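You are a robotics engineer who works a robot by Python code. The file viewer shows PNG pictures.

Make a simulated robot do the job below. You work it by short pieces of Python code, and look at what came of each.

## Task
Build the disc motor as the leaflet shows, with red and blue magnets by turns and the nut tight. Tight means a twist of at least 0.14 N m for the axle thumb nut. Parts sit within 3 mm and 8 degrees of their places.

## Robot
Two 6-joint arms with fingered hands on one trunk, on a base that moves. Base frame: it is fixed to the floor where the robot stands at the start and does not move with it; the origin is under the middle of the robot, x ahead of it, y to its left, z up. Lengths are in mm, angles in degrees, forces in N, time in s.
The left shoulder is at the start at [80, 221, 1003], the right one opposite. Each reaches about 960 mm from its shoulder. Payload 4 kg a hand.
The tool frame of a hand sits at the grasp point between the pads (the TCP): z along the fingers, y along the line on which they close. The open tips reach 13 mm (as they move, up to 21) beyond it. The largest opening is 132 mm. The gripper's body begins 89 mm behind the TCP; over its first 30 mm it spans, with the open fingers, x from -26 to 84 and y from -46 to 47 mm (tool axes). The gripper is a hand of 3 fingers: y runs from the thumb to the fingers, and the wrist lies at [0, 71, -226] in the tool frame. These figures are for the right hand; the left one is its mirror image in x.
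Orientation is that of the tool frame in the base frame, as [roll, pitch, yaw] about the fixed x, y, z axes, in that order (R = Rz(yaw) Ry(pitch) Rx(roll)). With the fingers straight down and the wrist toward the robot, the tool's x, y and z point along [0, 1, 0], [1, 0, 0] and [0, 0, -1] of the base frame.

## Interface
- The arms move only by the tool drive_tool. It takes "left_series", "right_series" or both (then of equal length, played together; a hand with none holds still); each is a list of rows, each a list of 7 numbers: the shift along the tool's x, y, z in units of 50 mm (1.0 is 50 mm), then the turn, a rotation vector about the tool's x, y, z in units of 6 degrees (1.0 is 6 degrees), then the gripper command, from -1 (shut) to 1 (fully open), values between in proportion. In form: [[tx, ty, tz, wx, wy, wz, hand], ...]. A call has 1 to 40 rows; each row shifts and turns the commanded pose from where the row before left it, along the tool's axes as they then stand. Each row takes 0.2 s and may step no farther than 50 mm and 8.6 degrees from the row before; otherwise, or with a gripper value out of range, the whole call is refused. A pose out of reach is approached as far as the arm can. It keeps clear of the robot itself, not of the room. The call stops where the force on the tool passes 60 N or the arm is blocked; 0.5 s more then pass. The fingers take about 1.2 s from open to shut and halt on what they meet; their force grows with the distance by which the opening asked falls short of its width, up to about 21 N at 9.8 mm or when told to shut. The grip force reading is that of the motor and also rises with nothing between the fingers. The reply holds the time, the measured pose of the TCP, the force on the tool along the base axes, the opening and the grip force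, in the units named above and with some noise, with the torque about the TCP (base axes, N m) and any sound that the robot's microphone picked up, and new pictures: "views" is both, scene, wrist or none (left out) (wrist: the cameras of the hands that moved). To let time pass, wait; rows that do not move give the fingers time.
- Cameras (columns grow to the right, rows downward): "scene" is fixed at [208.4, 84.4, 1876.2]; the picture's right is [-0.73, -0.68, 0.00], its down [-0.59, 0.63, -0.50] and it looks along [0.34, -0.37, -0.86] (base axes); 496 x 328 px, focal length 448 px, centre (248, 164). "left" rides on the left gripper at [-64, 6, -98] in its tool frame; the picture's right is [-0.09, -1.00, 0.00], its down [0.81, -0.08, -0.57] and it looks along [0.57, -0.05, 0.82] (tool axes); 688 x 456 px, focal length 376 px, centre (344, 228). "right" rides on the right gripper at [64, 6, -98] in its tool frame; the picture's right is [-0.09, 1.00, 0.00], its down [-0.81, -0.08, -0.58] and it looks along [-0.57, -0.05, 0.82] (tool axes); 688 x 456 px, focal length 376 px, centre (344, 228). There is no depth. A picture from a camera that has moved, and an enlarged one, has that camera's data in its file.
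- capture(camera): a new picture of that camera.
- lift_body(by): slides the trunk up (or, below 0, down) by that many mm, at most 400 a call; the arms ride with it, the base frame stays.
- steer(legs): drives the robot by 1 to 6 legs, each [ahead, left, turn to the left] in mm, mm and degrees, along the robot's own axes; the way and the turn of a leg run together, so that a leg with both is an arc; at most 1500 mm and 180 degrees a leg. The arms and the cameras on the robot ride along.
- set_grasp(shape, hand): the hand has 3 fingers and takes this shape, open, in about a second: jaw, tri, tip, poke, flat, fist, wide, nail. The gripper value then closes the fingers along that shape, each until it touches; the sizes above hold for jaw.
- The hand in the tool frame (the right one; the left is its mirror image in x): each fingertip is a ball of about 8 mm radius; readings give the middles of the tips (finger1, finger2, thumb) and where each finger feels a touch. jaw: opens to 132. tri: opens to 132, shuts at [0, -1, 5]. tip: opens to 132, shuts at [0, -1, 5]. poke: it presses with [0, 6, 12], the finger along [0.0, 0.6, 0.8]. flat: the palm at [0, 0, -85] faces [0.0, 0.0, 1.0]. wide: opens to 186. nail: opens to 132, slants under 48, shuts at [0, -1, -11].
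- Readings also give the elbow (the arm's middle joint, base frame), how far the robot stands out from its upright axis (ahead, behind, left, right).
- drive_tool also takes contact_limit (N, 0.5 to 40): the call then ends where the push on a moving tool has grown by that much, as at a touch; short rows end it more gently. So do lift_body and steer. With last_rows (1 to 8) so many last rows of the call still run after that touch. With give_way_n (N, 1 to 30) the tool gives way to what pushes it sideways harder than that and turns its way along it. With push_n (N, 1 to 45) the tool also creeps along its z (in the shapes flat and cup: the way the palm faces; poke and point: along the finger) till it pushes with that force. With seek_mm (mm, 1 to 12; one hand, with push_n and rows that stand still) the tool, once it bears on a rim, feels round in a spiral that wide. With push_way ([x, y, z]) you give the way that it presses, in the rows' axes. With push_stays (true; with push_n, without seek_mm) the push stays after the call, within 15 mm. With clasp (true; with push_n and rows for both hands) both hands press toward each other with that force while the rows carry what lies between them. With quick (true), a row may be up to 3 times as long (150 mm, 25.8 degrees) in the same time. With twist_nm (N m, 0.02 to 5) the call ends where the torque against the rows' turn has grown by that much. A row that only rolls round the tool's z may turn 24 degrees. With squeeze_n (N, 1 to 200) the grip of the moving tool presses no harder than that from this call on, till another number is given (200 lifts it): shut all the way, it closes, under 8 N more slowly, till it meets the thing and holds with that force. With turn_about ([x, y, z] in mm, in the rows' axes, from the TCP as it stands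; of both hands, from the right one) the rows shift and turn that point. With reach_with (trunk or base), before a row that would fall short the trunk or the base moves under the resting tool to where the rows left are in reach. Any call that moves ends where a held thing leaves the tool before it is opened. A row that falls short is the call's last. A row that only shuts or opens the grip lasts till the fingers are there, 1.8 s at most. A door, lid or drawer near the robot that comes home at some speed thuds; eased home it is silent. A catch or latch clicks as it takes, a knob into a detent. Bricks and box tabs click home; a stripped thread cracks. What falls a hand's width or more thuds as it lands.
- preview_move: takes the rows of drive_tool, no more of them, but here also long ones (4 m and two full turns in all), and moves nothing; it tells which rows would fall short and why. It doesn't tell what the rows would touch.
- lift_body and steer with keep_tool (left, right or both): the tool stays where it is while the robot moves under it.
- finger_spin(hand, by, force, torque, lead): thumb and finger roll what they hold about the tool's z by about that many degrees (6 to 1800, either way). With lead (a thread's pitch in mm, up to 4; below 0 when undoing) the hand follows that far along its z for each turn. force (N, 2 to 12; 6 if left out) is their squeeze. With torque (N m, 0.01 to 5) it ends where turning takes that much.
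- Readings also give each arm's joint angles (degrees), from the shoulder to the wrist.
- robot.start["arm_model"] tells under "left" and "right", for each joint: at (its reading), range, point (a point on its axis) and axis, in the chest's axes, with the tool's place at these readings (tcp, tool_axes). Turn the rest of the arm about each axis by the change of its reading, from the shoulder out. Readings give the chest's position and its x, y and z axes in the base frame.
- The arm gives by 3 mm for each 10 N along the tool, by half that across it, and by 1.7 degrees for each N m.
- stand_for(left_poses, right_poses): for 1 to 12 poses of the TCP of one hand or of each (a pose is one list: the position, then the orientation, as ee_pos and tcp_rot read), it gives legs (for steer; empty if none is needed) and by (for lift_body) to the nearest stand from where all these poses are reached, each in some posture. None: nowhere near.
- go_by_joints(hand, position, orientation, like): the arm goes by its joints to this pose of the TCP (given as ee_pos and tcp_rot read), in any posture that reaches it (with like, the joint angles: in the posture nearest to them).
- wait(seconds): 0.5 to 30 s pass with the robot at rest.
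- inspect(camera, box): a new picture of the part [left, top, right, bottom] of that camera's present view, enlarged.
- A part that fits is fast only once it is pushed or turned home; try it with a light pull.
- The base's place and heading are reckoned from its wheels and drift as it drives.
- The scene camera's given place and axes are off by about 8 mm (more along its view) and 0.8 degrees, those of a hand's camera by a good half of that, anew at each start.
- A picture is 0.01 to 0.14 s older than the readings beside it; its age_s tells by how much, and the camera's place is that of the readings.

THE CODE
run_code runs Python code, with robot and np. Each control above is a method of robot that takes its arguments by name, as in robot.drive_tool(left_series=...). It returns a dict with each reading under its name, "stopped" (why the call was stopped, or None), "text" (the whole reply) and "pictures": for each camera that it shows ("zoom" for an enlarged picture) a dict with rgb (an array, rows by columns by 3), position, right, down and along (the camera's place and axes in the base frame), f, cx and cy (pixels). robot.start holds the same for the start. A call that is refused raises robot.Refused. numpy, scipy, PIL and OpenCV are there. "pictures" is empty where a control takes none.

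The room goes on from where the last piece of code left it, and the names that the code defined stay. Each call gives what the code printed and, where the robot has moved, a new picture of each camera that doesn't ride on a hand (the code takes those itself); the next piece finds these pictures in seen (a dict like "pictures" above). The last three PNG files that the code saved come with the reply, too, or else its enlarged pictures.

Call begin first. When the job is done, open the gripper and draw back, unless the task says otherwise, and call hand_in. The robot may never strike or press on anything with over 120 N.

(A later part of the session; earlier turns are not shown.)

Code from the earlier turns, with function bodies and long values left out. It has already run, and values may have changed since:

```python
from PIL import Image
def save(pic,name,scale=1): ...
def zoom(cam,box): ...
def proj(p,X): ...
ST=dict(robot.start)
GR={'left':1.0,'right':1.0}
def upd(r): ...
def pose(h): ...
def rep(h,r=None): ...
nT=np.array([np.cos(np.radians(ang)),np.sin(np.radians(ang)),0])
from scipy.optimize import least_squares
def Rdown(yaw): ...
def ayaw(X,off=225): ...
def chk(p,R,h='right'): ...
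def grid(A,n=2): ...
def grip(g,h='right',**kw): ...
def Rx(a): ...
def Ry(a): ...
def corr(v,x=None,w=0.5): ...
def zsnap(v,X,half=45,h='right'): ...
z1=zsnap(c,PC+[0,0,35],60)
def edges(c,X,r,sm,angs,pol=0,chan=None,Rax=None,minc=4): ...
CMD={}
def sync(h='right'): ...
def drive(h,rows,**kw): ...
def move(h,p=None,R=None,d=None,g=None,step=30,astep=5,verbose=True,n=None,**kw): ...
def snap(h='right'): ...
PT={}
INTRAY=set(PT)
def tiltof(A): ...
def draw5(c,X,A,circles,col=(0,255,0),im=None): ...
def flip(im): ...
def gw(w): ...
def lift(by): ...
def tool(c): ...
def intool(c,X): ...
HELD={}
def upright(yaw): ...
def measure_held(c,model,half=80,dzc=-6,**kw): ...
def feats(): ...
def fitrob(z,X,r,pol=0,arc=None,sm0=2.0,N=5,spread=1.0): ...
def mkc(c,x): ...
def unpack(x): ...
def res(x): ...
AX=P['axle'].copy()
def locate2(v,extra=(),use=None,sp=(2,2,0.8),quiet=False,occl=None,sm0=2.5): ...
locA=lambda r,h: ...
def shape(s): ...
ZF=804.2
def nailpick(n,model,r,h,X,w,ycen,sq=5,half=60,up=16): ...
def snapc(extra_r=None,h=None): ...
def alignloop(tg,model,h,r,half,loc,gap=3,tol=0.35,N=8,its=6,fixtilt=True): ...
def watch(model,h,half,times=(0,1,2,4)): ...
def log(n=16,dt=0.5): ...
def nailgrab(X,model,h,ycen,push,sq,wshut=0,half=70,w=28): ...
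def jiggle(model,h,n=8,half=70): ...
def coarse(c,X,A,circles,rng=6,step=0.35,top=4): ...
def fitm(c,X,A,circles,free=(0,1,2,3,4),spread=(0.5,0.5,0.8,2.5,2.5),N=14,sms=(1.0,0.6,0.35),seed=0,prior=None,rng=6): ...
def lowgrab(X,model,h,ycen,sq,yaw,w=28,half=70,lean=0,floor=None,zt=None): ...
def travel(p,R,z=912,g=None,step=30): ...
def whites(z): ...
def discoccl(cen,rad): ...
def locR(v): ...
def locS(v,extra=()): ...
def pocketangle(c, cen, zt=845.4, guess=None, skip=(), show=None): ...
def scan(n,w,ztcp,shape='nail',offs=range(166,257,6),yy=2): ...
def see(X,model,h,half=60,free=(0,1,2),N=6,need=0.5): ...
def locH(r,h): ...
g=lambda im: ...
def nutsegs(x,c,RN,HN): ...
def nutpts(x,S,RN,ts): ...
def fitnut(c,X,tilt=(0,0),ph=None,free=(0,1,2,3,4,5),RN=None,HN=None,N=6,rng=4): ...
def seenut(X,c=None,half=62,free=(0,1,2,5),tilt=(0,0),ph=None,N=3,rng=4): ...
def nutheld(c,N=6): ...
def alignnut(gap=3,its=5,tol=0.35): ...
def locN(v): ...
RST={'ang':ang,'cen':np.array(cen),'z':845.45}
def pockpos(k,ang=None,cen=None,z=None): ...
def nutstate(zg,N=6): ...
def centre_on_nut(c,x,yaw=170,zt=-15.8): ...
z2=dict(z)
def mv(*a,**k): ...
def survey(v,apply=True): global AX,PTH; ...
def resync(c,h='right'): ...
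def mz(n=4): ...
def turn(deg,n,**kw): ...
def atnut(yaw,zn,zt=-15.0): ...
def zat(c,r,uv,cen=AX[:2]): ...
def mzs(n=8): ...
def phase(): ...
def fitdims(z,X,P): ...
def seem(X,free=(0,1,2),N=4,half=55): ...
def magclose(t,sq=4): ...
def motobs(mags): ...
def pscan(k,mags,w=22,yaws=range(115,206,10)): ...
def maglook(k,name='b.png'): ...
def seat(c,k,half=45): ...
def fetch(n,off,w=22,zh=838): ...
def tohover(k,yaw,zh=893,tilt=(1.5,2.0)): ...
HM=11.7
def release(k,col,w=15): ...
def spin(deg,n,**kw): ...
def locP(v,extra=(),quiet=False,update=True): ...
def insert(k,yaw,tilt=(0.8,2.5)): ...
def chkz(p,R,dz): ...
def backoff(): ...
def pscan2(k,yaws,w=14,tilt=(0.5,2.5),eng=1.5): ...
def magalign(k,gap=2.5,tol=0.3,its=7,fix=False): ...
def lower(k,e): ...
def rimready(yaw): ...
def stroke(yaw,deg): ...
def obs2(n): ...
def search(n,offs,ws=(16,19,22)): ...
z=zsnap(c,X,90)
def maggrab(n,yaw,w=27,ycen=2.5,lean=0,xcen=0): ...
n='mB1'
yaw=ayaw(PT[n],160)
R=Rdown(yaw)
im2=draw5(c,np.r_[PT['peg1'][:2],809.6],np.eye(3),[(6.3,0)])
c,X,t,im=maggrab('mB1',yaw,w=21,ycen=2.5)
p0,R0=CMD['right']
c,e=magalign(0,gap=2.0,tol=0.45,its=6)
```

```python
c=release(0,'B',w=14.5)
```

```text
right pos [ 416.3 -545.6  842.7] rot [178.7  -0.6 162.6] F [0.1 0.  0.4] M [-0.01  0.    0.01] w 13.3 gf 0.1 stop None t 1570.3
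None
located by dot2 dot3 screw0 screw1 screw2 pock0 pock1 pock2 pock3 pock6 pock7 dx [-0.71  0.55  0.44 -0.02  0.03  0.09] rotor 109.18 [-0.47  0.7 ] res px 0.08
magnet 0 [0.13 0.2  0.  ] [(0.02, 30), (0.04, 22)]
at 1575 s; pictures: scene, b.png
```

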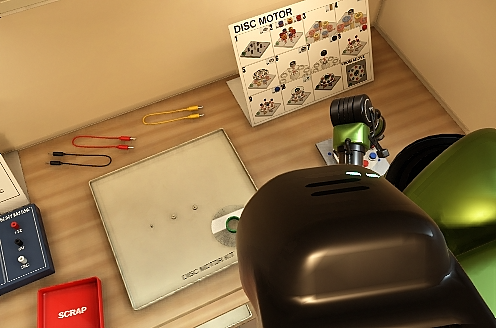

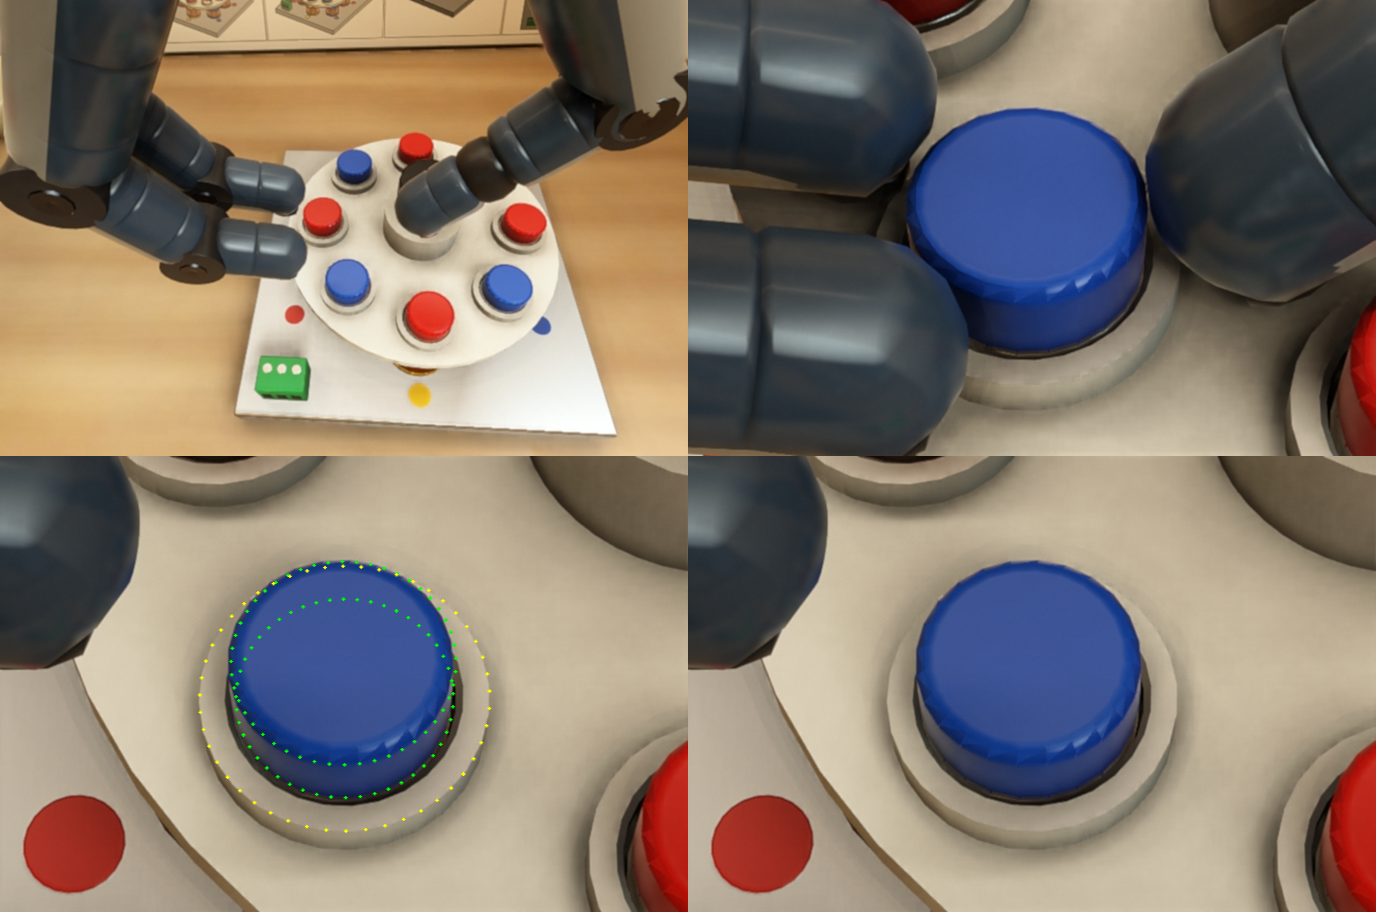

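```python
resync(c);mv(np.r_[CMD['right'][0][:2],915],step=15)
shape('tip');GR['right']=1.0
R=Rdown(160)@Ry(-12);p=np.r_[490,-600,945];print(chk(p,R),p@nT)
travel(p,R,z=915,g=1.0)
c=corr(snap());save(flip(c['rgb']),'a.png')
```

```text
([41.0, 14.0, 97.0, -28.0, -80.0, -120.0], 'elbow z', 1077, 'depth', 339) 679.7573910939365
right pos [ 490.6 -600.6  943.7] rot [-180.    11.8  159.9] F [0.6 0.7 0.7] M [0.03 0.05 0.01] w 131.2 gf 0.0 stop None t 1578.0
at 1579 s; pictures: scene, a.png
```

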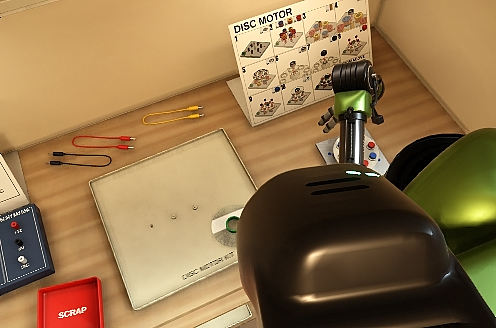

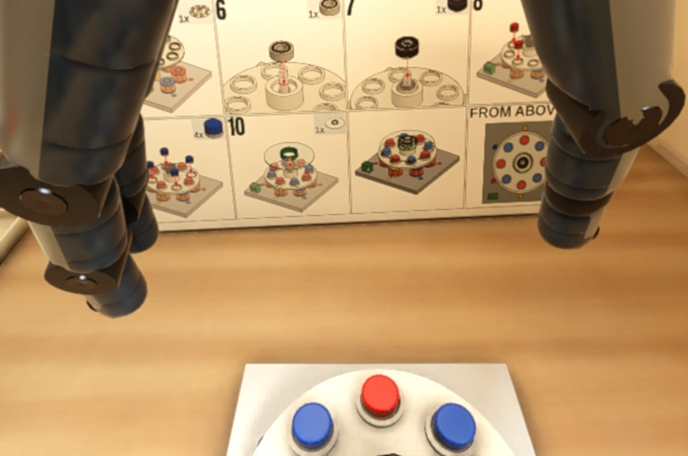

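```python
def zflip(x0,y0,x1,y1): return flip(zoom('right',[688-x1,456-y1,688-x0,456-y0])['rgb'])
A=[zflip(215,110,365,210),zflip(345,115,473,200),zflip(455,112,605,212),zflip(372,125,448,175)]
save(grid(A),'a.png')
```

```text
at 1579 s; pictures: a.png
```

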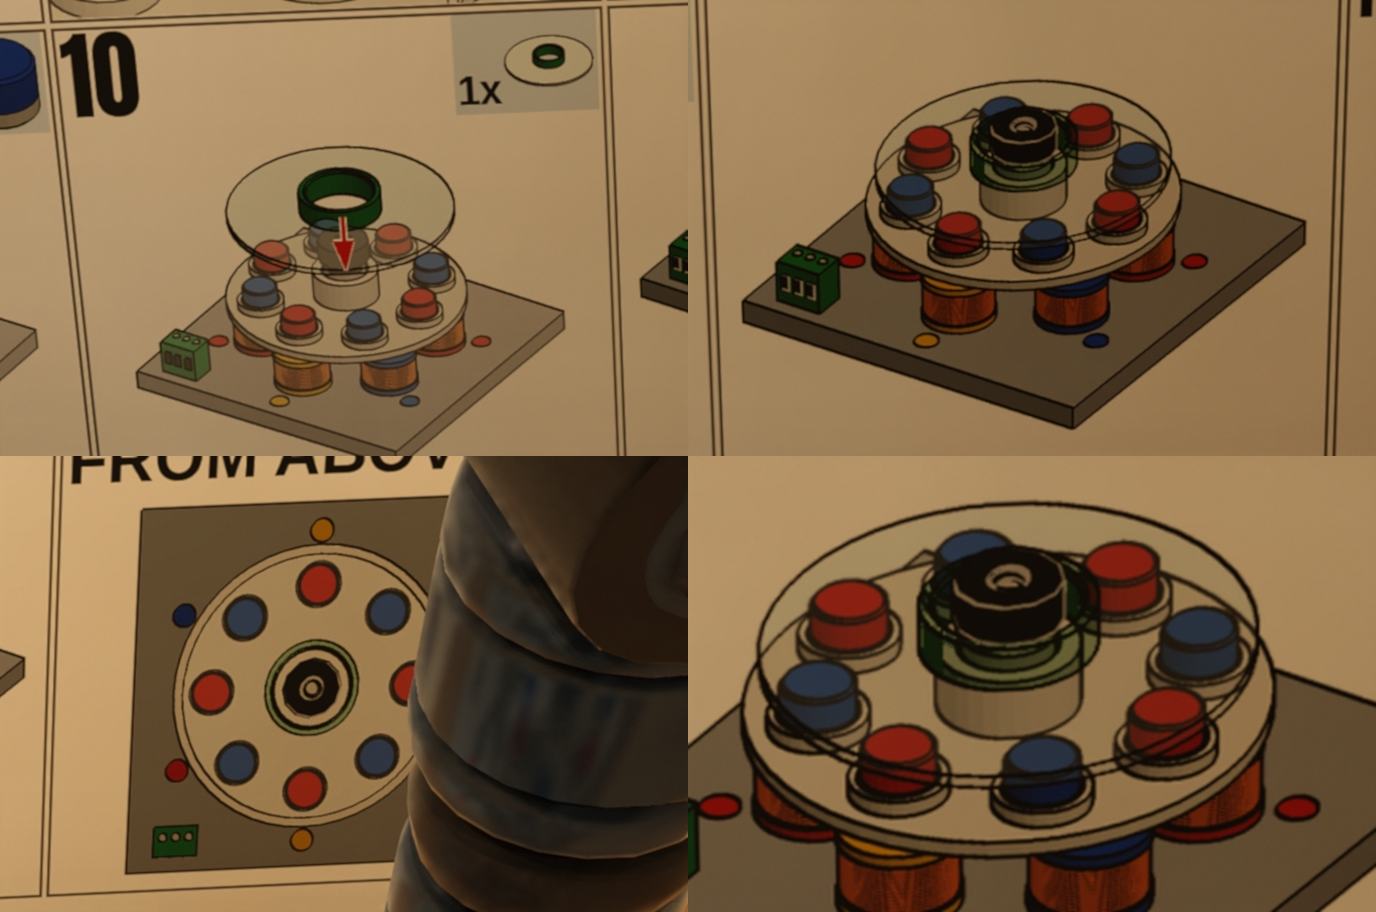

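```python
mv(np.r_[480,-520,930],Rdown(175),step=25)
yaw=ayaw(PT['cover'],212);R=Rdown(yaw);print(yaw)
p=np.r_[PT['cover'][:2],850];print(chk(p,R),chk(p-[0,0,35],R))
travel(p,R,z=915,g=gw(80))
v=snap();c=corr(v);resync(c);X=np.r_[PT['cover'][:2],812];zc1=zsnap(c,X,80);cc1=c
save(grid([flip(c['rgb']),flip(zc1['rgb'])]),'a.png')
```

```text
202.78403351401508
([-12.0, -8.0, 108.0, -37.0, -84.0, -113.0], 'elbow z', 1056, 'depth', 214) ([-12.0, -8.0, 102.0, -37.0, -79.0, -109.0], 'elbow z', 1056, 'depth', 213)
right pos [ 537.9 -217.2  849.4] rot [ 180.     0.  -157.1] F [-0.2 -0.1  0.2] M [ 0.    0.   -0.02] w 79.8 gf 0.1 stop None t 1584.8
at 1585 s; pictures: scene, a.png
```

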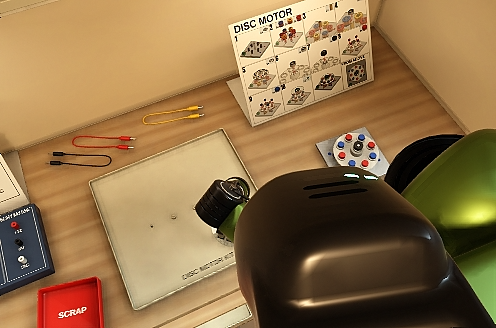

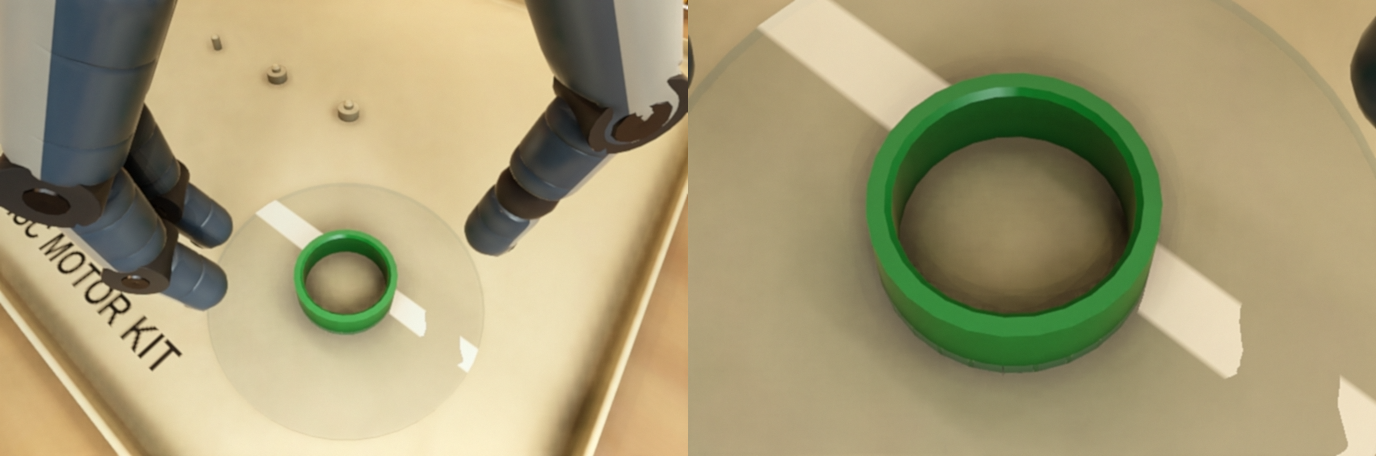

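```python
def fitcov(z,X,P):
    # P: r out, r chamfer, r in, h
    x=np.r_[X,P];o=np.array(z['position'])
    def circs(x): return [(x[3],0,(60,300)),(x[4],0,(100,260)),(x[5],-x[6],(130,230)),(x[3],-x[6],(-50,50)),(x[5],-0.8,(110,250))]
    for sm in (1.5,0.8,0.4):
        t=o-x[:3];a0=np.arctan2(t[1],t[0]);Ds=[]
        for r,dz,arc in circs(x):
            U=edges(z,x[:3]+[0,0,dz],r,min(sm,0.5) if dz==-0.8 or r==x[4] else sm,a0+np.radians(np.linspace(*arc,40)),0,None,None,minc=1)
            Ds.append(np.array(z['along'])+np.outer((U[:,0]-z['cx'])/z['f'],z['right'])+np.outer((U[:,1]-z['cy'])/z['f'],z['down']))
        def res(y):
            out=[]
            for (r,dz,arc),D in zip(circs(y),Ds):
                cc=y[:3]+[0,0,dz];Pp=o+D*((cc[2]-o[2])/D[:,2])[:,None];out.append(np.linalg.norm(Pp-cc,axis=1)-r)
            return np.r_[np.concatenate(out),(y[2]-y[6]-ZF)*3]
        s=least_squares(res,x,loss='cauchy',f_scale=0.1);x=s.x
    print(np.round(np.percentile(abs(s.fun),[50,90]),2))
    return x,flip(draw5(z,x[:3],np.eye(3),circs(x)))
X0=coarse(zc1,np.r_[PT['cover'][:2],818.2],np.eye(3),[(20.4,0,None,0),(18,0,None,0)],rng=4,top=1)[0]
x,im=fitcov(zc1,X0,[20.4,18.1,17.3,14]);print(np.round(x,2))
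f,e_,fr=fitrob(cc1,np.r_[x[:2],806.2],58,sm0=3);print(f,fr)
save(grid([flip(draw5(cc1,f[:3],np.eye(3),[(58,0)])),im]),'a.png')
```

```text
[0.04 0.12]
[ 538.96 -213.96  816.92   21.13   18.55   17.45   12.72]
[ 538.81 -213.99  806.2    58.  ] 0.95
at 1585 s; pictures: a.png
```

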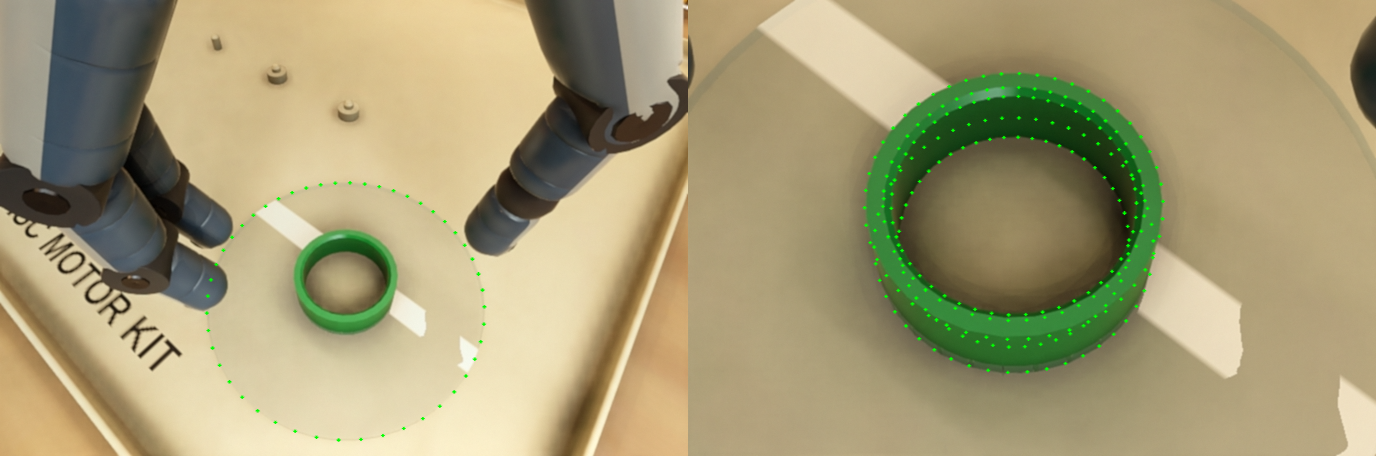

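```python
HC=12.65
COV=[(21.0,0,None,0),(18.45,0,None,0),(17.35,-HC,(130,230),0),(21.0,-HC,(-45,45),0)]
def seec(X,free=(0,1),N=4,half=100):
    v=snap();c=corr(v);z=zsnap(c,X-[0,0,4],half)
    X1,A,q=fitm(z,X,np.eye(3),COV,free=free,N=N,sms=(1.2,0.7,0.35),prior=[0,0,0.3,0,0]);t=intool(c,X1);print('seen',X1,q,'in tool',t)
    im=flip(draw5(z,X1,A,COV))
    if sum(k[1] for k in q if k)<45: save(grid([flip(c['rgb']),im]),'a.png');raise Exception('poor fit')
    return c,X1,t,im
shape('nail');GR['right']=1.0;r=grip(gw(47));print(ST['right_fingertips'],ST['right_grip_width'])
c,X,t,im=seec(np.r_[x[:2],816.9],(0,1,2));resync(c);pt,Rt=tool(c)
R=Rdown(yaw)@Rx(1.0);d=np.r_[X[:2],806.2]-(pt+R@[0,1.4,-2])
mv(CMD['right'][0]+d+[0,0,14],R,step=10)
c,X,t,im=seec(X,(0,1,2));pt,Rt=tool(c);d=X-[0,0,HC-2]-(pt+Rt@[0,1.4,-2]);print(d)
mv(d=np.r_[d[:2]*0.8,0])
r=move('right',d=[0,0,d[2]+3],step=3,contact_limit=2,verbose=False)
if not r['stopped']: r=move('right',d=[0,0,-6],step=0.75,contact_limit=2)
print(r.get('right_touch'),ST['right_fingertips'])
c,X,t,im=seec(X,(0,1,2));save(grid([flip(c['rgb']),im]),'a.png')
```

```text
[[11.4, 31.4, -10.1], [-12.3, 31.3, -9.1], [0.0, -31.8, -11.5]] 46.3
seen [ 539.44 -213.82  816.37] [(0.03, 59), (-0.03, 60), (-0.04, 16), (-0.19, 1)] in tool [-3.26  2.16 33.66]
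seen [ 539.32 -213.4   816.52] [(0.03, 60), (-0.02, 60), (-0.09, 16), (-0.07, 6)] in tool [0.56 1.44 1.62]
[ -0.5   -0.24 -14.27]
right pos [ 539.7 -215.7  804.9] rot [-178.9    0.1 -157.2] F [-0.4  0.5  1.4] M [0.   0.   0.02] w 46.6 gf 0.1 stop stopped in row 5 (right hand): the force on the tool changed by as much as was asked; the commanded pose now lies on the row's line, as far along as the tool got t 1594.2
[None, None, [1.7, -33.3, -0.8]] [[11.4, 31.1, -10.6], [-12.3, 31.8, -11.5], [0.2, -32.8, -12.2]]
seen [ 539.44 -214.17  816.39] [(0.03, 60), (-0.03, 60), (-0.13, 10), (-0.2, 2)] in tool [ -0.25   1.54 -11.58]
at 1595 s; pictures: scene, a.png
```

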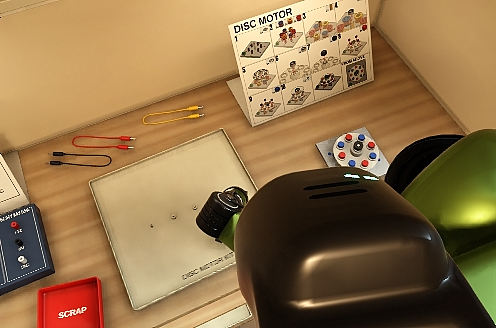

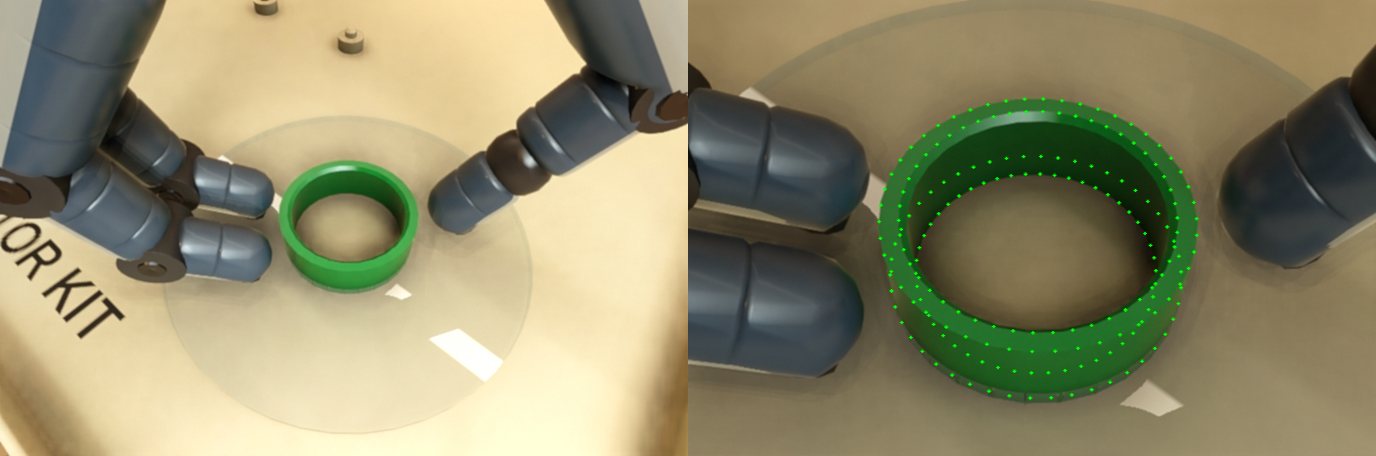

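```python
rr=drive('right',[[0,0,0,0,0,0,GR['right']]]*8,push_n=7);rep('right',rr);print(ST['right_fingertips'],rr.get('right_touch'))
rr=drive('right',[[0,0,0,0,0,0,gw(20)]]*4,push_n=7,squeeze_n=5);rep('right',rr);print(ST['right_fingertips'],rr.get('right_touch'))
rr=move('right',d=[0,0,10],step=2.5);print(rr.get('right_touch'))
HELD['X']=np.array([0,1.6,-12]);HELD['a']=pose('right')[1].T@[0,0,1.]
v=snap();c=corr(v);resync(c);X,A,im=measure_held(c,COV,half=100,dzc=-4,N=6);print(X)
save(grid([flip(c['rgb']),im]),'a.png')
```

```text
right pos [ 540.4 -215.9  804.4] rot [-178.9    0.2 -157.3] F [-0.5 -0.7  6.9] M [ 0.03  0.06 -0.05] w 47.7 gf 0.0 stop None t 1596.5
[[12.2, 32.2, -11.0], [-12.4, 31.6, -11.5], [0.2, -32.8, -12.2]] [[11.7, 27.7, -3.7], [-10.1, 28.2, -2.9], [1.4, -32.7, -2.7]]
right pos [ 539.9 -216.5  804.3] rot [-178.9    0.2 -157.2] F [0.6 0.5 5.2] M [-0.01  0.04  0.01] w 36.8 gf 5.1 stop None t 1597.6
[[11.9, 26.2, -11.3], [-12.1, 26.2, -10.6], [-0.3, -26.2, -12.9]] [[10.2, 20.7, -8.0], [-9.3, 19.3, -9.6], [1.3, -21.3, -8.1]]
right pos [ 538.2 -216.9  811.4] rot [-179.     0.1 -157.2] F [ 0.   0.3 -0.5] M [-0.02  0.02 -0.03] w 35.4 gf 3.4 stop None t 1598.8
[[8.0, 20.7, -11.2], [-9.2, 19.0, -10.5], [1.2, -20.2, -11.6]]
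fit [(0.03, 51), (-0.03, 60), (-0.03, 16), (0.27, 2)] tilt [ 0.34 -0.43]
held at [  0.25   1.96 -12.1 ] tilt in tool [-0.33 -1.47]
[ 537.83 -214.41  824.01]
at 1599 s; pictures: scene, a.png
```

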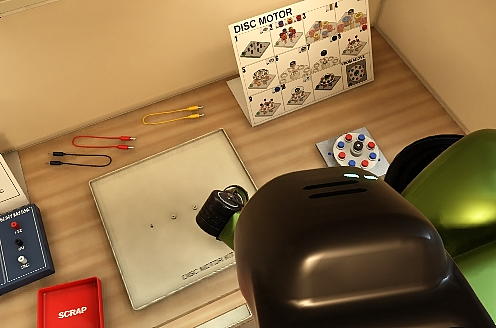

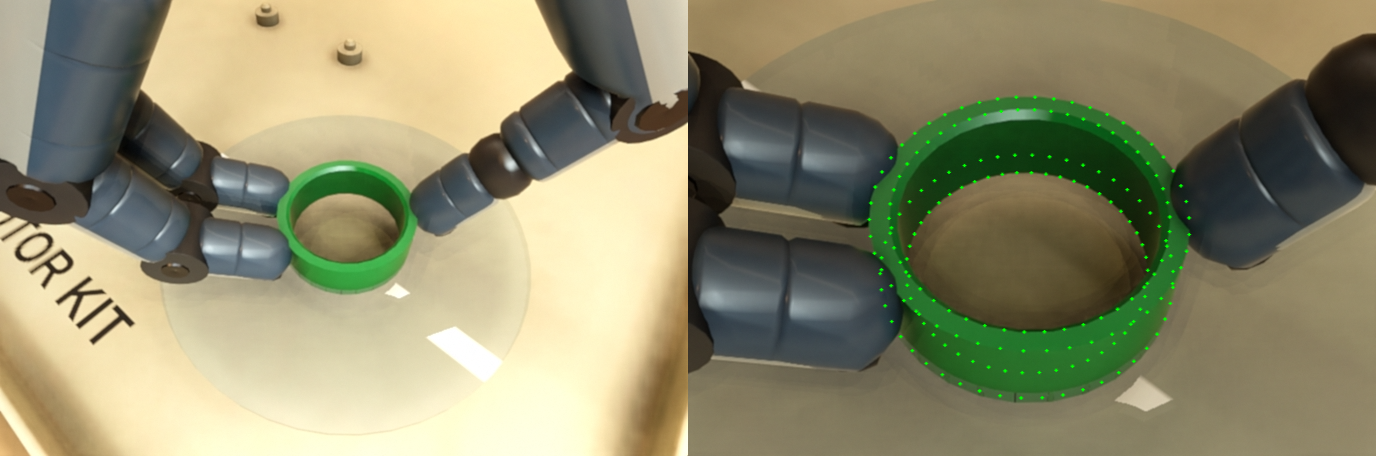

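```python
INTRAY.discard('cover')
for i in range(3):
    upd(robot.wait(seconds=3))
    if i>0:
        mv(d=[12,0,4],step=12);mv(d=[-12,0,-4],step=12)
    c=corr(snap());X,A,im=measure_held(c,COV,half=100,dzc=-4,N=3);print(X,ST['right_grip_width'],ST['right_fingertips'])
save(grid([flip(c['rgb']),im]),'a.png')
```

```text
fit [(0.03, 54), (-0.04, 60), (-0.03, 16), (0.28, 0)] tilt [ 0.31 -0.48]
held at [  0.23   1.96 -12.07] tilt in tool [-0.29 -1.5 ]
[ 537.86 -214.4   823.89] 35.4 [[11.9, 26.2, -11.3], [-12.1, 26.2, -10.6], [0.0, -27.8, -12.2]]
fit [(0.03, 53), (-0.03, 60), (-0.02, 16), (0.27, 0)] tilt [ 0.43 -0.39]
held at [  0.26   1.97 -12.11] tilt in tool [-0.35 -1.51]
[ 538.61 -213.68  823.98] 35.4 [[11.9, 26.2, -11.3], [-12.1, 26.2, -10.6], [0.0, -27.8, -12.2]]
fit [(0.03, 55), (-0.04, 60), (-0.03, 16), (0.27, 1)] tilt [ 0.4  -0.36]
held at [  0.25   1.98 -12.09] tilt in tool [-0.34 -1.48]
[ 538.6  -214.11  824.13] 35.4 [[11.9, 26.2, -11.3], [-12.1, 26.2, -10.6], [0.0, -27.8, -12.2]]
at 1613 s; pictures: scene, a.png
```

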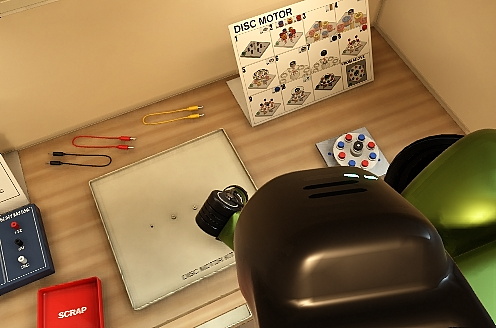

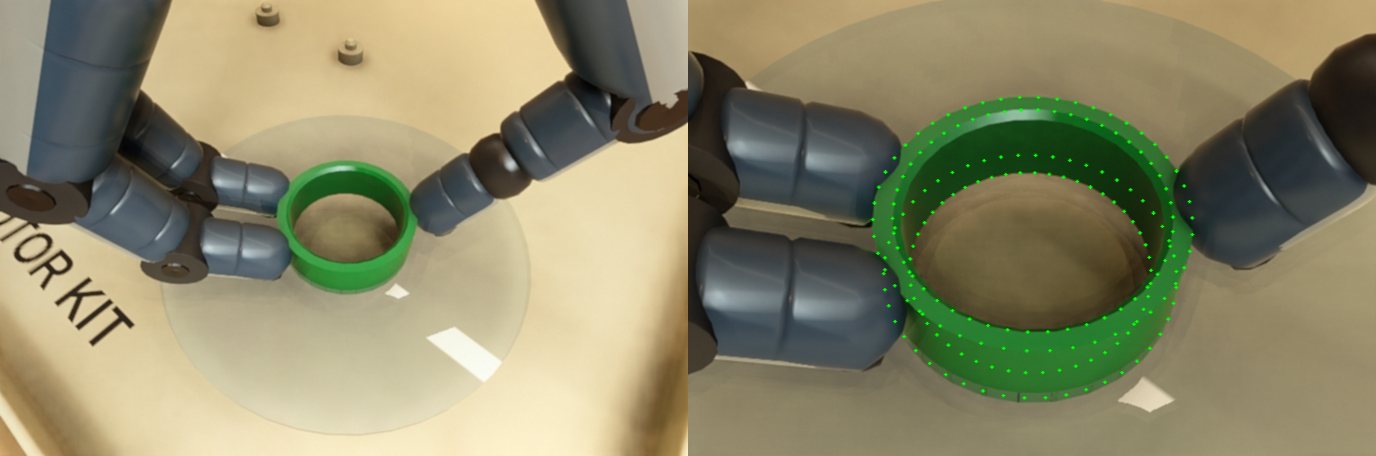

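```python
resync(c);R=upright(165);B=HELD['X']-HELD['a']*HC
p=np.r_[RST['cen'],892]-R@B;print(chk(p,R),chk(p-[0,0,40],R))
travel(p,R,z=897,step=18)
v=snap();c=corr(v);resync(c);X,A,im=measure_held(c,COV,half=100,dzc=-4,N=3)
def ringsph(X): return [np.r_[X[:2]+19*np.array([np.cos(a),np.sin(a)]),X[2]-dz,4] for a in np.radians(np.arange(0,360,20)) for dz in (3,9.5)]
c=locP(v,extra=ringsph(X));X,A,im=measure_held(c,COV,half=100,dzc=-4,N=3);print('bottom - centre',X-A[:,2]*HC-np.r_[RST['cen'],856.4])
save(grid([flip(c['rgb']),im]),'a.png')
```

```text
([43.0, 10.0, 94.0, -32.0, -77.0, -128.0], 'elbow z', 1070, 'depth', 317) ([43.0, 10.0, 88.0, -33.0, -72.0, -125.0], 'elbow z', 1069, 'depth', 314)
right pos [ 430.5 -587.9  892.1] rot [-178.7    0.2  165.3] F [ 0.1  0.  -1.1] M [ 0.03 -0.02 -0.01] w 35.4 gf 3.6 stop None t 1621.3
fit [(0.02, 49), (-0.03, 58), (-0.01, 16), (0.3, 0)] tilt [ 0.19 -0.1 ]
held at [  0.07   1.98 -11.96] tilt in tool [-0.4  -1.37]
located by screw2 pock0 pock1 pock2 pock3 dx [-0.46 -0.56 -0.62  0.01  0.03  0.04] rotor 109.23 [-0.5   0.78] res px 0.05
fit [(0.02, 47), (-0.03, 56), (-0.01, 16), (0.28, 0)] tilt [ 0.21 -0.11]
held at [  0.08   1.97 -11.96] tilt in tool [-0.4  -1.37]
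bottom - centre [-0.65  0.18 34.99]
at 1622 s; pictures: scene, a.png
```

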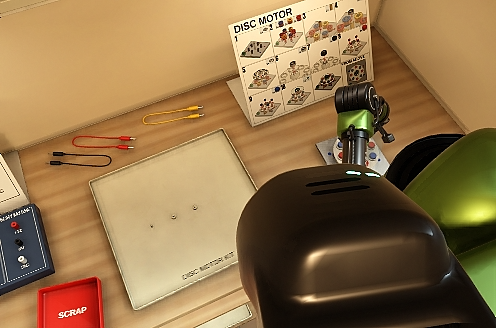

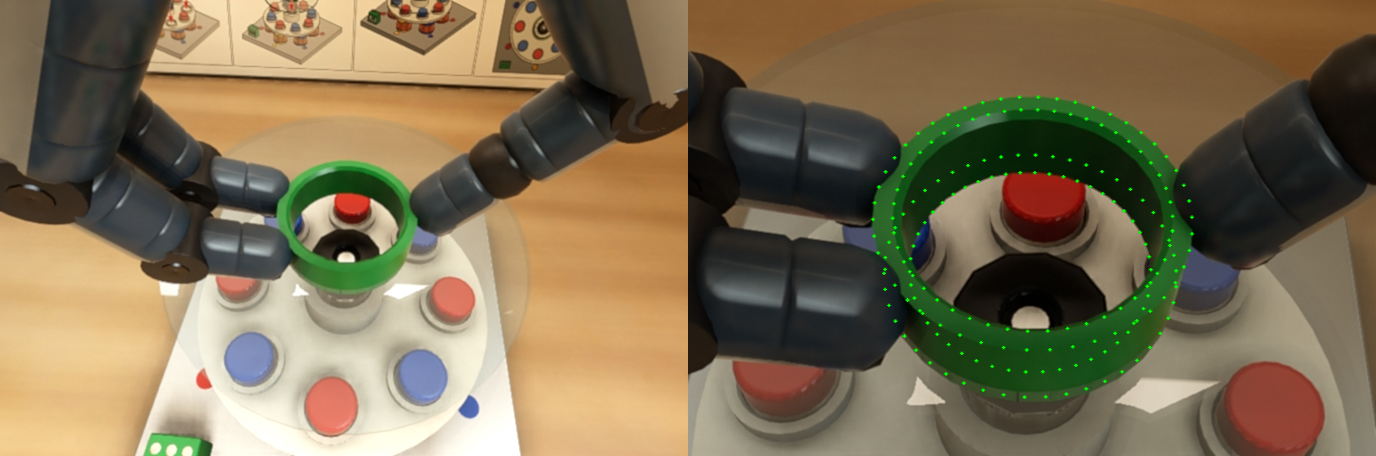

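```python
def covstate(show='a.png'):
    v=snap();c0=corr(v);pt,Rt=tool(c0);X=pt+Rt@HELD['X']
    c=locP(v,extra=ringsph(X));X,A,im=measure_held(c,COV,half=100,dzc=-4,N=3)
    e=X-A[:,2]*HC-np.r_[RST['cen'],856.4];print('bottom - hub top',e,'tilt',tiltof(A))
    z=zsnap(c,np.r_[RST['cen'],853],100);im2=flip(draw5(z,np.r_[RST['cen'],856.4],np.eye(3),[(17,0),(17,-15)],(255,255,0)))
    save(grid([flip(c['rgb']),im2]),show);return c,e
c,e=covstate()
for gap in (21,9,2.2):
    if c['n']<3 or np.linalg.norm(e[:2])>2.5: raise Exception('unsure')
    r=move('right',d=np.r_[-e[:2]*0.8,gap-e[2]],step=3,contact_limit=1.5,verbose=False)
    if r['stopped']: break
    c,e=covstate()
```

```text
located by screw2 pock0 pock1 pock2 pock3 pock5 dx [-0.51 -0.56 -0.61  0.01  0.01  0.04] rotor 109.24 [-0.5   0.76] res px 0.05
fit [(0.02, 50), (-0.03, 57), (-0.01, 16), (0.28, 0)] tilt [ 0.2  -0.13]
held at [  0.07   1.97 -11.96] tilt in tool [-0.4  -1.38]
bottom - hub top [-0.66  0.16 35.07] tilt [ 0.2  -0.13]
located by screw0 screw1 screw2 pock0 pock1 pock2 pock3 dx [ 0.04 -0.88  0.03 -0.01  0.01  0.06] rotor 109.17 [-0.52  0.8 ] res px 0.06
fit [(0.03, 51), (-0.04, 60), (-0.01, 16), (0.29, 0)] tilt [ 0.21 -0.14]
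held at [  0.08   1.99 -11.97] tilt in tool [-0.41 -1.38]
bottom - hub top [-0.55  0.23 21.7 ] tilt [ 0.21 -0.14]
located by screw2 pock0 pock1 pock2 pock3 dx [-0.93  0.08 -0.41 -0.    0.03  0.04] rotor 109.2 [-0.54  0.8 ] res px 0.04
fit [(0.04, 50), (-0.02, 60), (0.0, 3), (-0.18, 0)] tilt [-0.09 -0.  ]
held at [ -0.09   1.97 -11.73] tilt in tool [-0.14 -1.35]
bottom - hub top [0.5  0.31 8.59] tilt [-0.09 -0.  ]
located by screw0 screw1 screw2 pock0 pock1 pock2 pock3 dx [-0.3  -0.03  0.12  0.01  0.01  0.05] rotor 109.17 [-0.53  0.84] res px 0.05
fit [(0.05, 51), (-0.04, 59), (-0.15, 1), (0.28, 0)] tilt [ 0.   -0.05]
held at [ -0.     1.96 -11.84] tilt in tool [-0.26 -1.37]
bottom - hub top [-0.56 -0.94  2.1 ] tilt [ 0.   -0.05]
at 1628 s; pictures: scene, a.png
```

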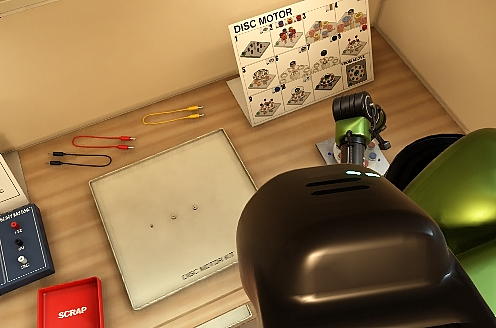

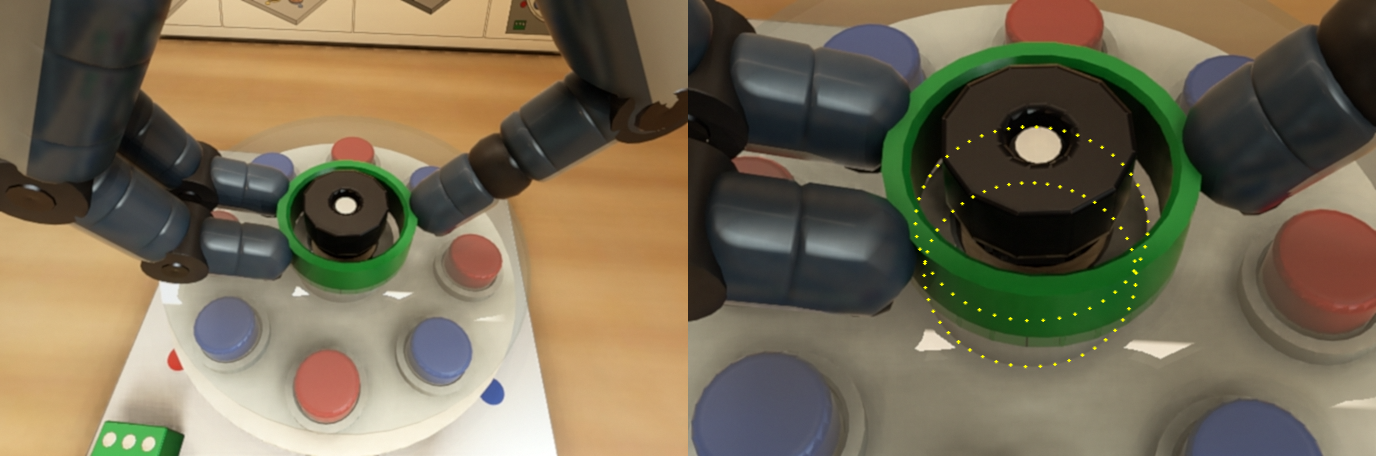

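```python
for i in range(4):
    mv(d=np.r_[-e[:2]*0.65,0]);c,e=covstate()
    if np.linalg.norm(e[:2])<0.45: break
r=move('right',d=np.r_[-e[:2]*0.4,-(e[2]+5)],step=0.75,contact_limit=2);print(r.get('right_touch'),r['text'][:400])
c,e=covstate()
```

```text
located by screw0 screw1 screw2 pock0 pock1 pock2 pock3 dx [-0.72 -0.81  0.09  0.    0.01  0.07] rotor 109.15 [-0.53  0.81] res px 0.06
fit [(0.06, 51), (-0.03, 60), (0.14, 1), (-0.24, 0)] tilt [-0.04  0.04]
held at [ -0.11   1.96 -11.7 ] tilt in tool [-0.14 -1.31]
bottom - hub top [-0.13 -0.22  1.36] tilt [-0.04  0.04]
right pos [ 432.4 -587.   853.9] rot [-178.7    0.2  165.2] F [ 1.3 -0.3  1.5] M [ 0.03 -0.03  0.  ] w 35.9 gf 4.5 stop stopped in row 9 (right hand): the force on the tool changed by as much as was asked; the commanded pose now lies on the row's line, as far along as the tool got t 1631.2
[[8.9, 20.6, -7.9], [-9.2, 19.9, -10.0], [0.9, -20.3, -11.9]] clock: 1631.2
left_ee_pos: [684.4, 704.9, 1244.7]
left_tcp_rot: [104.0, -31.9, 119.1]
left_ft_force: [-0.4, -0.5, 0.2]
left_moment: [0.0, 0.01, -0.02]
left_grip_width: 132.0
left_finger_force: 0.0
left_shape: jaw
left_fingertips: [[-11.5, 73.6, 5.1], [11.7, 74.1, 4.7], [1.0, -75.1, 4.4]]
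left_joint angles: [55.1, 19.8, 0.0, 125.2, -14.8, -99.9, -34.9]
left_elbow: [374.0, 391.8, 1092.0]
right_ee_po
located by screw0 screw1 screw2 pock0 pock1 pock2 pock3 dx [-0.88 -1.38  0.29  0.24  0.02  0.06] rotor 109.35 [-0.64  0.83] res px 0.16
fit [(0.04, 46), (-0.03, 49), (-0.2, 1), (-0.29, 0)] tilt [-0.28  0.75]
held at [ -0.29   2.15 -12.19] tilt in tool [ 0.25 -0.42]
bottom - hub top [ 0.62 -0.18 -2.12] tilt [-0.28  0.75]
at 1632 s; pictures: scene, a.png
```

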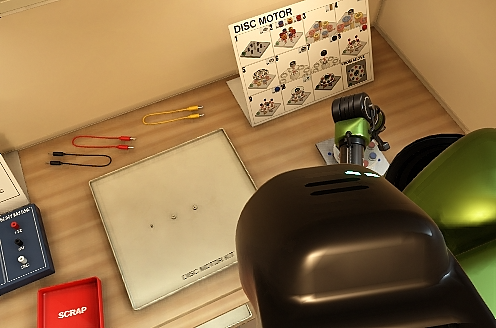

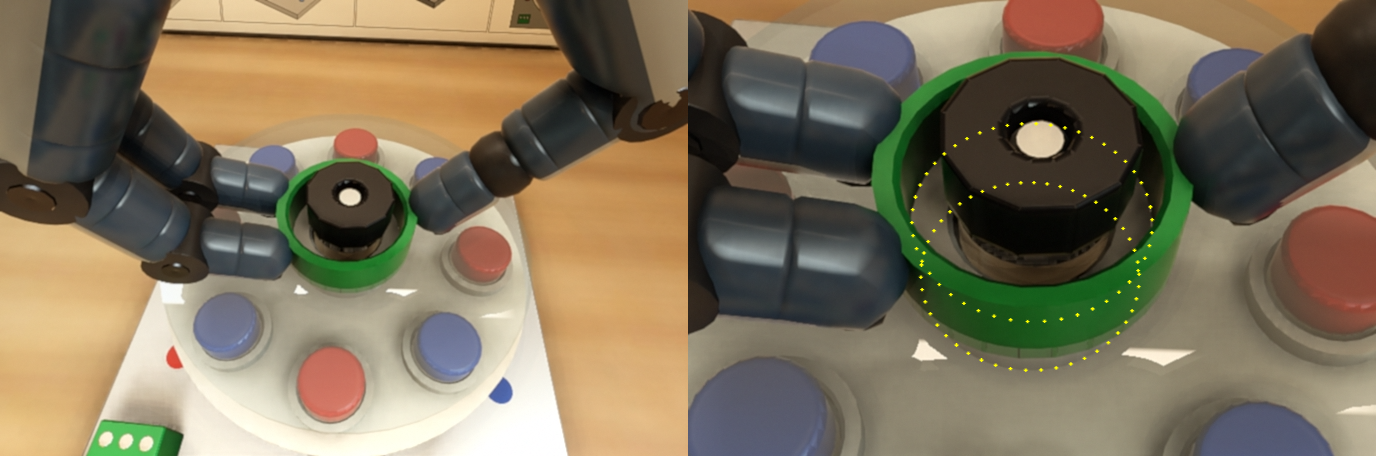

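```python
def sounds(r): return [l for l in r['text'].split('\n') if any(k in l.lower() for k in ('sound','click','heard','thud','crack'))]
r=drive('right',[[0,0,0,0,0,0,GR['right']]]*10,push_n=6);rep('right',r);print(r.get('right_touch'),sounds(r))
c,e=covstate()
```

```text
right pos [ 432.3 -586.9  853.6] rot [-178.7    0.4  165.2] F [1.1 0.1 4.4] M [0.03 0.04 0.  ] w 36.3 gf 5.0 stop None t 1633.9
[[10.4, 20.7, -6.8], [-10.2, 19.5, -7.2], [0.6, -21.7, -9.9]] []
located by screw0 screw1 screw2 pock0 pock1 pock2 pock3 dx [-0.91 -1.42  0.33  0.22  0.02  0.06] rotor 109.32 [-0.66  0.72] res px 0.16
fit [(0.03, 42), (-0.02, 51), (-0.06, 1), (-0.29, 0)] tilt [-0.45  0.78]
held at [ -0.35   2.   -12.39] tilt in tool [ 0.33 -0.47]
bottom - hub top [ 0.69 -0.2  -2.18] tilt [-0.45  0.78]
at 1634 s; pictures: scene, a.png
```

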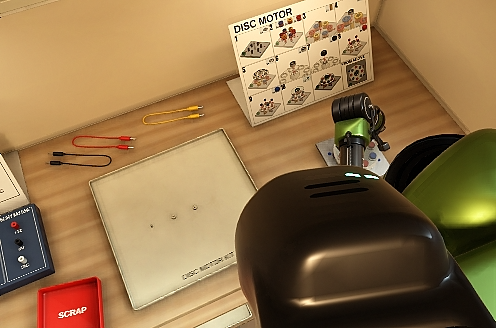

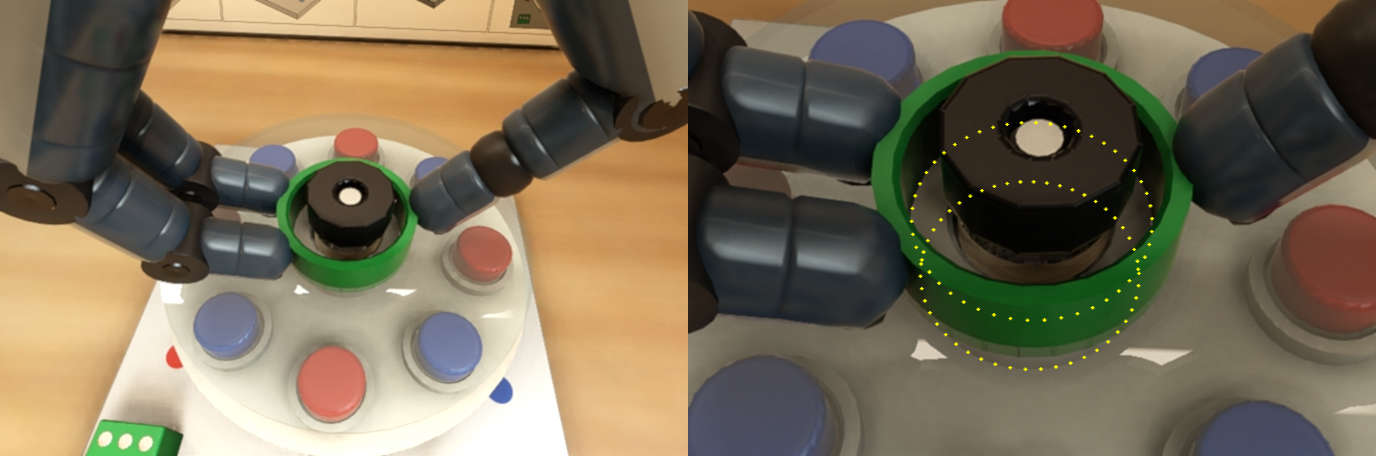

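```python
r=drive('right',[[0,0,-0.5/50,0,0,0,gw(48)]]*2);rep('right',r)
sync('right');mv(d=[0,0,12],step=4);mv(d=[0,0,28],step=10,g=gw(90))
def covmeas(name='a.png'):
    v=snap();X=np.r_[RST['cen'],866.5];c=locP(v,extra=ringsph(X))
    z=zsnap(c,X-[0,0,4],int(376*30/np.linalg.norm(X-c['position'])))
    X1,A,q=fitm(z,X,np.eye(3),COV[:2],N=6,sms=(1.0,0.6,0.35));print('ring top',X1-np.r_[RST['cen'],0],'tilt',tiltof(A),q)
    save(grid([flip(c['rgb']),flip(draw5(z,X1,A,COV[:2]))]),name);return c,X1,A
c,X1,A=covmeas()
```

```text
right pos [ 430.7 -588.   856. ] rot [-178.6    0.4  165.2] F [-0.9 -0.3  7.5] M [ 0.09 -0.03 -0.01] w 48.3 gf 0.0 stop None t 1636.3
  off the command by [ 0.6  1.6 -3.7]
located by pock0 pock1 pock2 pock3 pock4 pock5 pock6 pock7 dx [ 0.58 -0.65 -0.29 -0.02 -0.   -0.  ] rotor 109.2 [0.24 0.16] res px 0.03
ring top [  0.48  -0.19 866.9 ] tilt [-0.05  0.02] [(0.05, 58), (-0.05, 60)]
at 1639 s; pictures: scene, a.png
```

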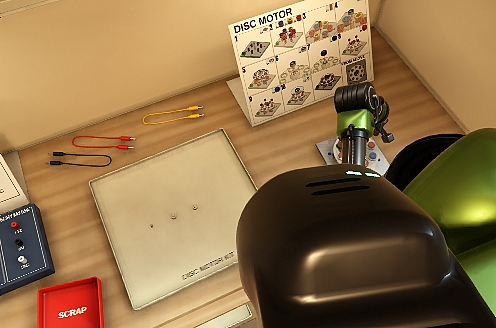

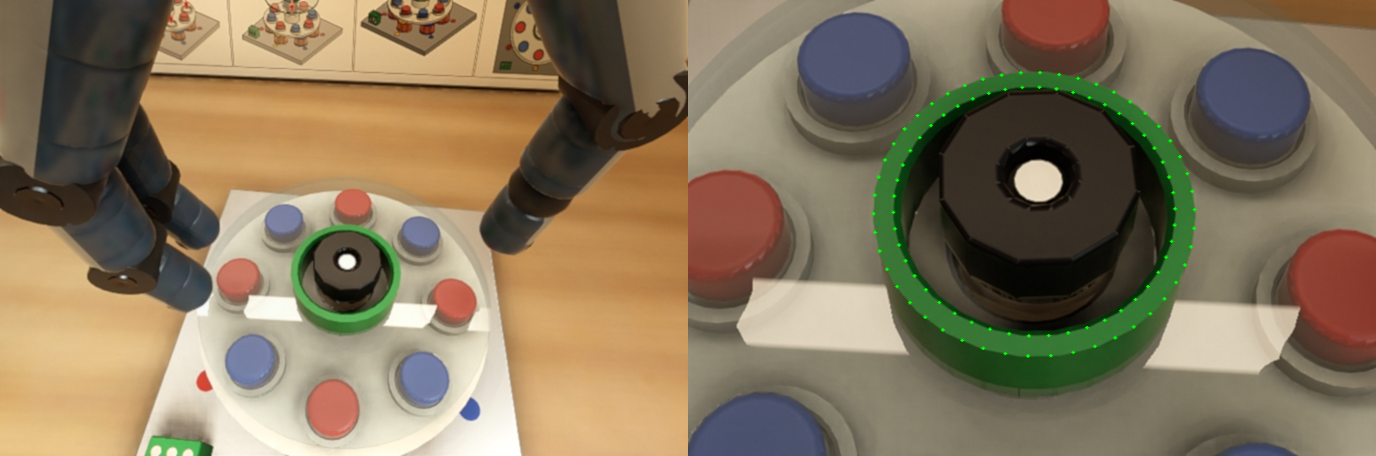

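```python
import json,glob
im0=Image.open('2347_zoom.png');print(im0.info)
c=locP(snap(),extra=ringsph(np.r_[RST['cen'],866.9]))
z=zsnap(c,np.r_[AX[:2],874],50);save(z,'a.png')
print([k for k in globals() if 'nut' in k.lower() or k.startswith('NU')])
```

```text
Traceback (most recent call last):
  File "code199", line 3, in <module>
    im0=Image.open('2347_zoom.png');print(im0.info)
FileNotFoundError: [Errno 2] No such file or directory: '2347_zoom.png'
at 1639 s; pictures: none, as the robot has not moved
```

```python
import os;print(sorted(os.listdir('.'))[-10:])
for k,val in list(globals().items()):
    if isinstance(val,dict) and 'rgb' in val and 'position' in val:
        try:
            u=proj(val,np.r_[AX[:2],874]);d=np.linalg.norm(np.array(val['position'])-AX)
            if 0<u[0]<688 and 0<u[1]<456 and d<300: print(k,np.round(val['position']),round(val['f']),np.round(u))
        except Exception as ex: pass
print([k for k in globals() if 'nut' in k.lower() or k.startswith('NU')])
```

```text
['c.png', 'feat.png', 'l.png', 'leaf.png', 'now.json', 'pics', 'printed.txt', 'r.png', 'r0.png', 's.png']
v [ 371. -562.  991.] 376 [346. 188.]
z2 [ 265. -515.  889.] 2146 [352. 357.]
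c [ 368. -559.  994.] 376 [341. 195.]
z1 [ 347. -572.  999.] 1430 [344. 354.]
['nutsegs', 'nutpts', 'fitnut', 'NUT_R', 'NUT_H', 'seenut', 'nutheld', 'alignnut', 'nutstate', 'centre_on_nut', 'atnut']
at 1639 s; pictures: none, as the robot has not moved
```

```python
print(sorted(os.listdir('pics'))[:3],len(os.listdir('pics')))
save(grid([flip(z1['rgb']),flip(z2['rgb'])]),'a.png')
```

```text
['000_left.json', '000_left.png', '000_right.json'] 4472
at 1639 s; pictures: a.png
```

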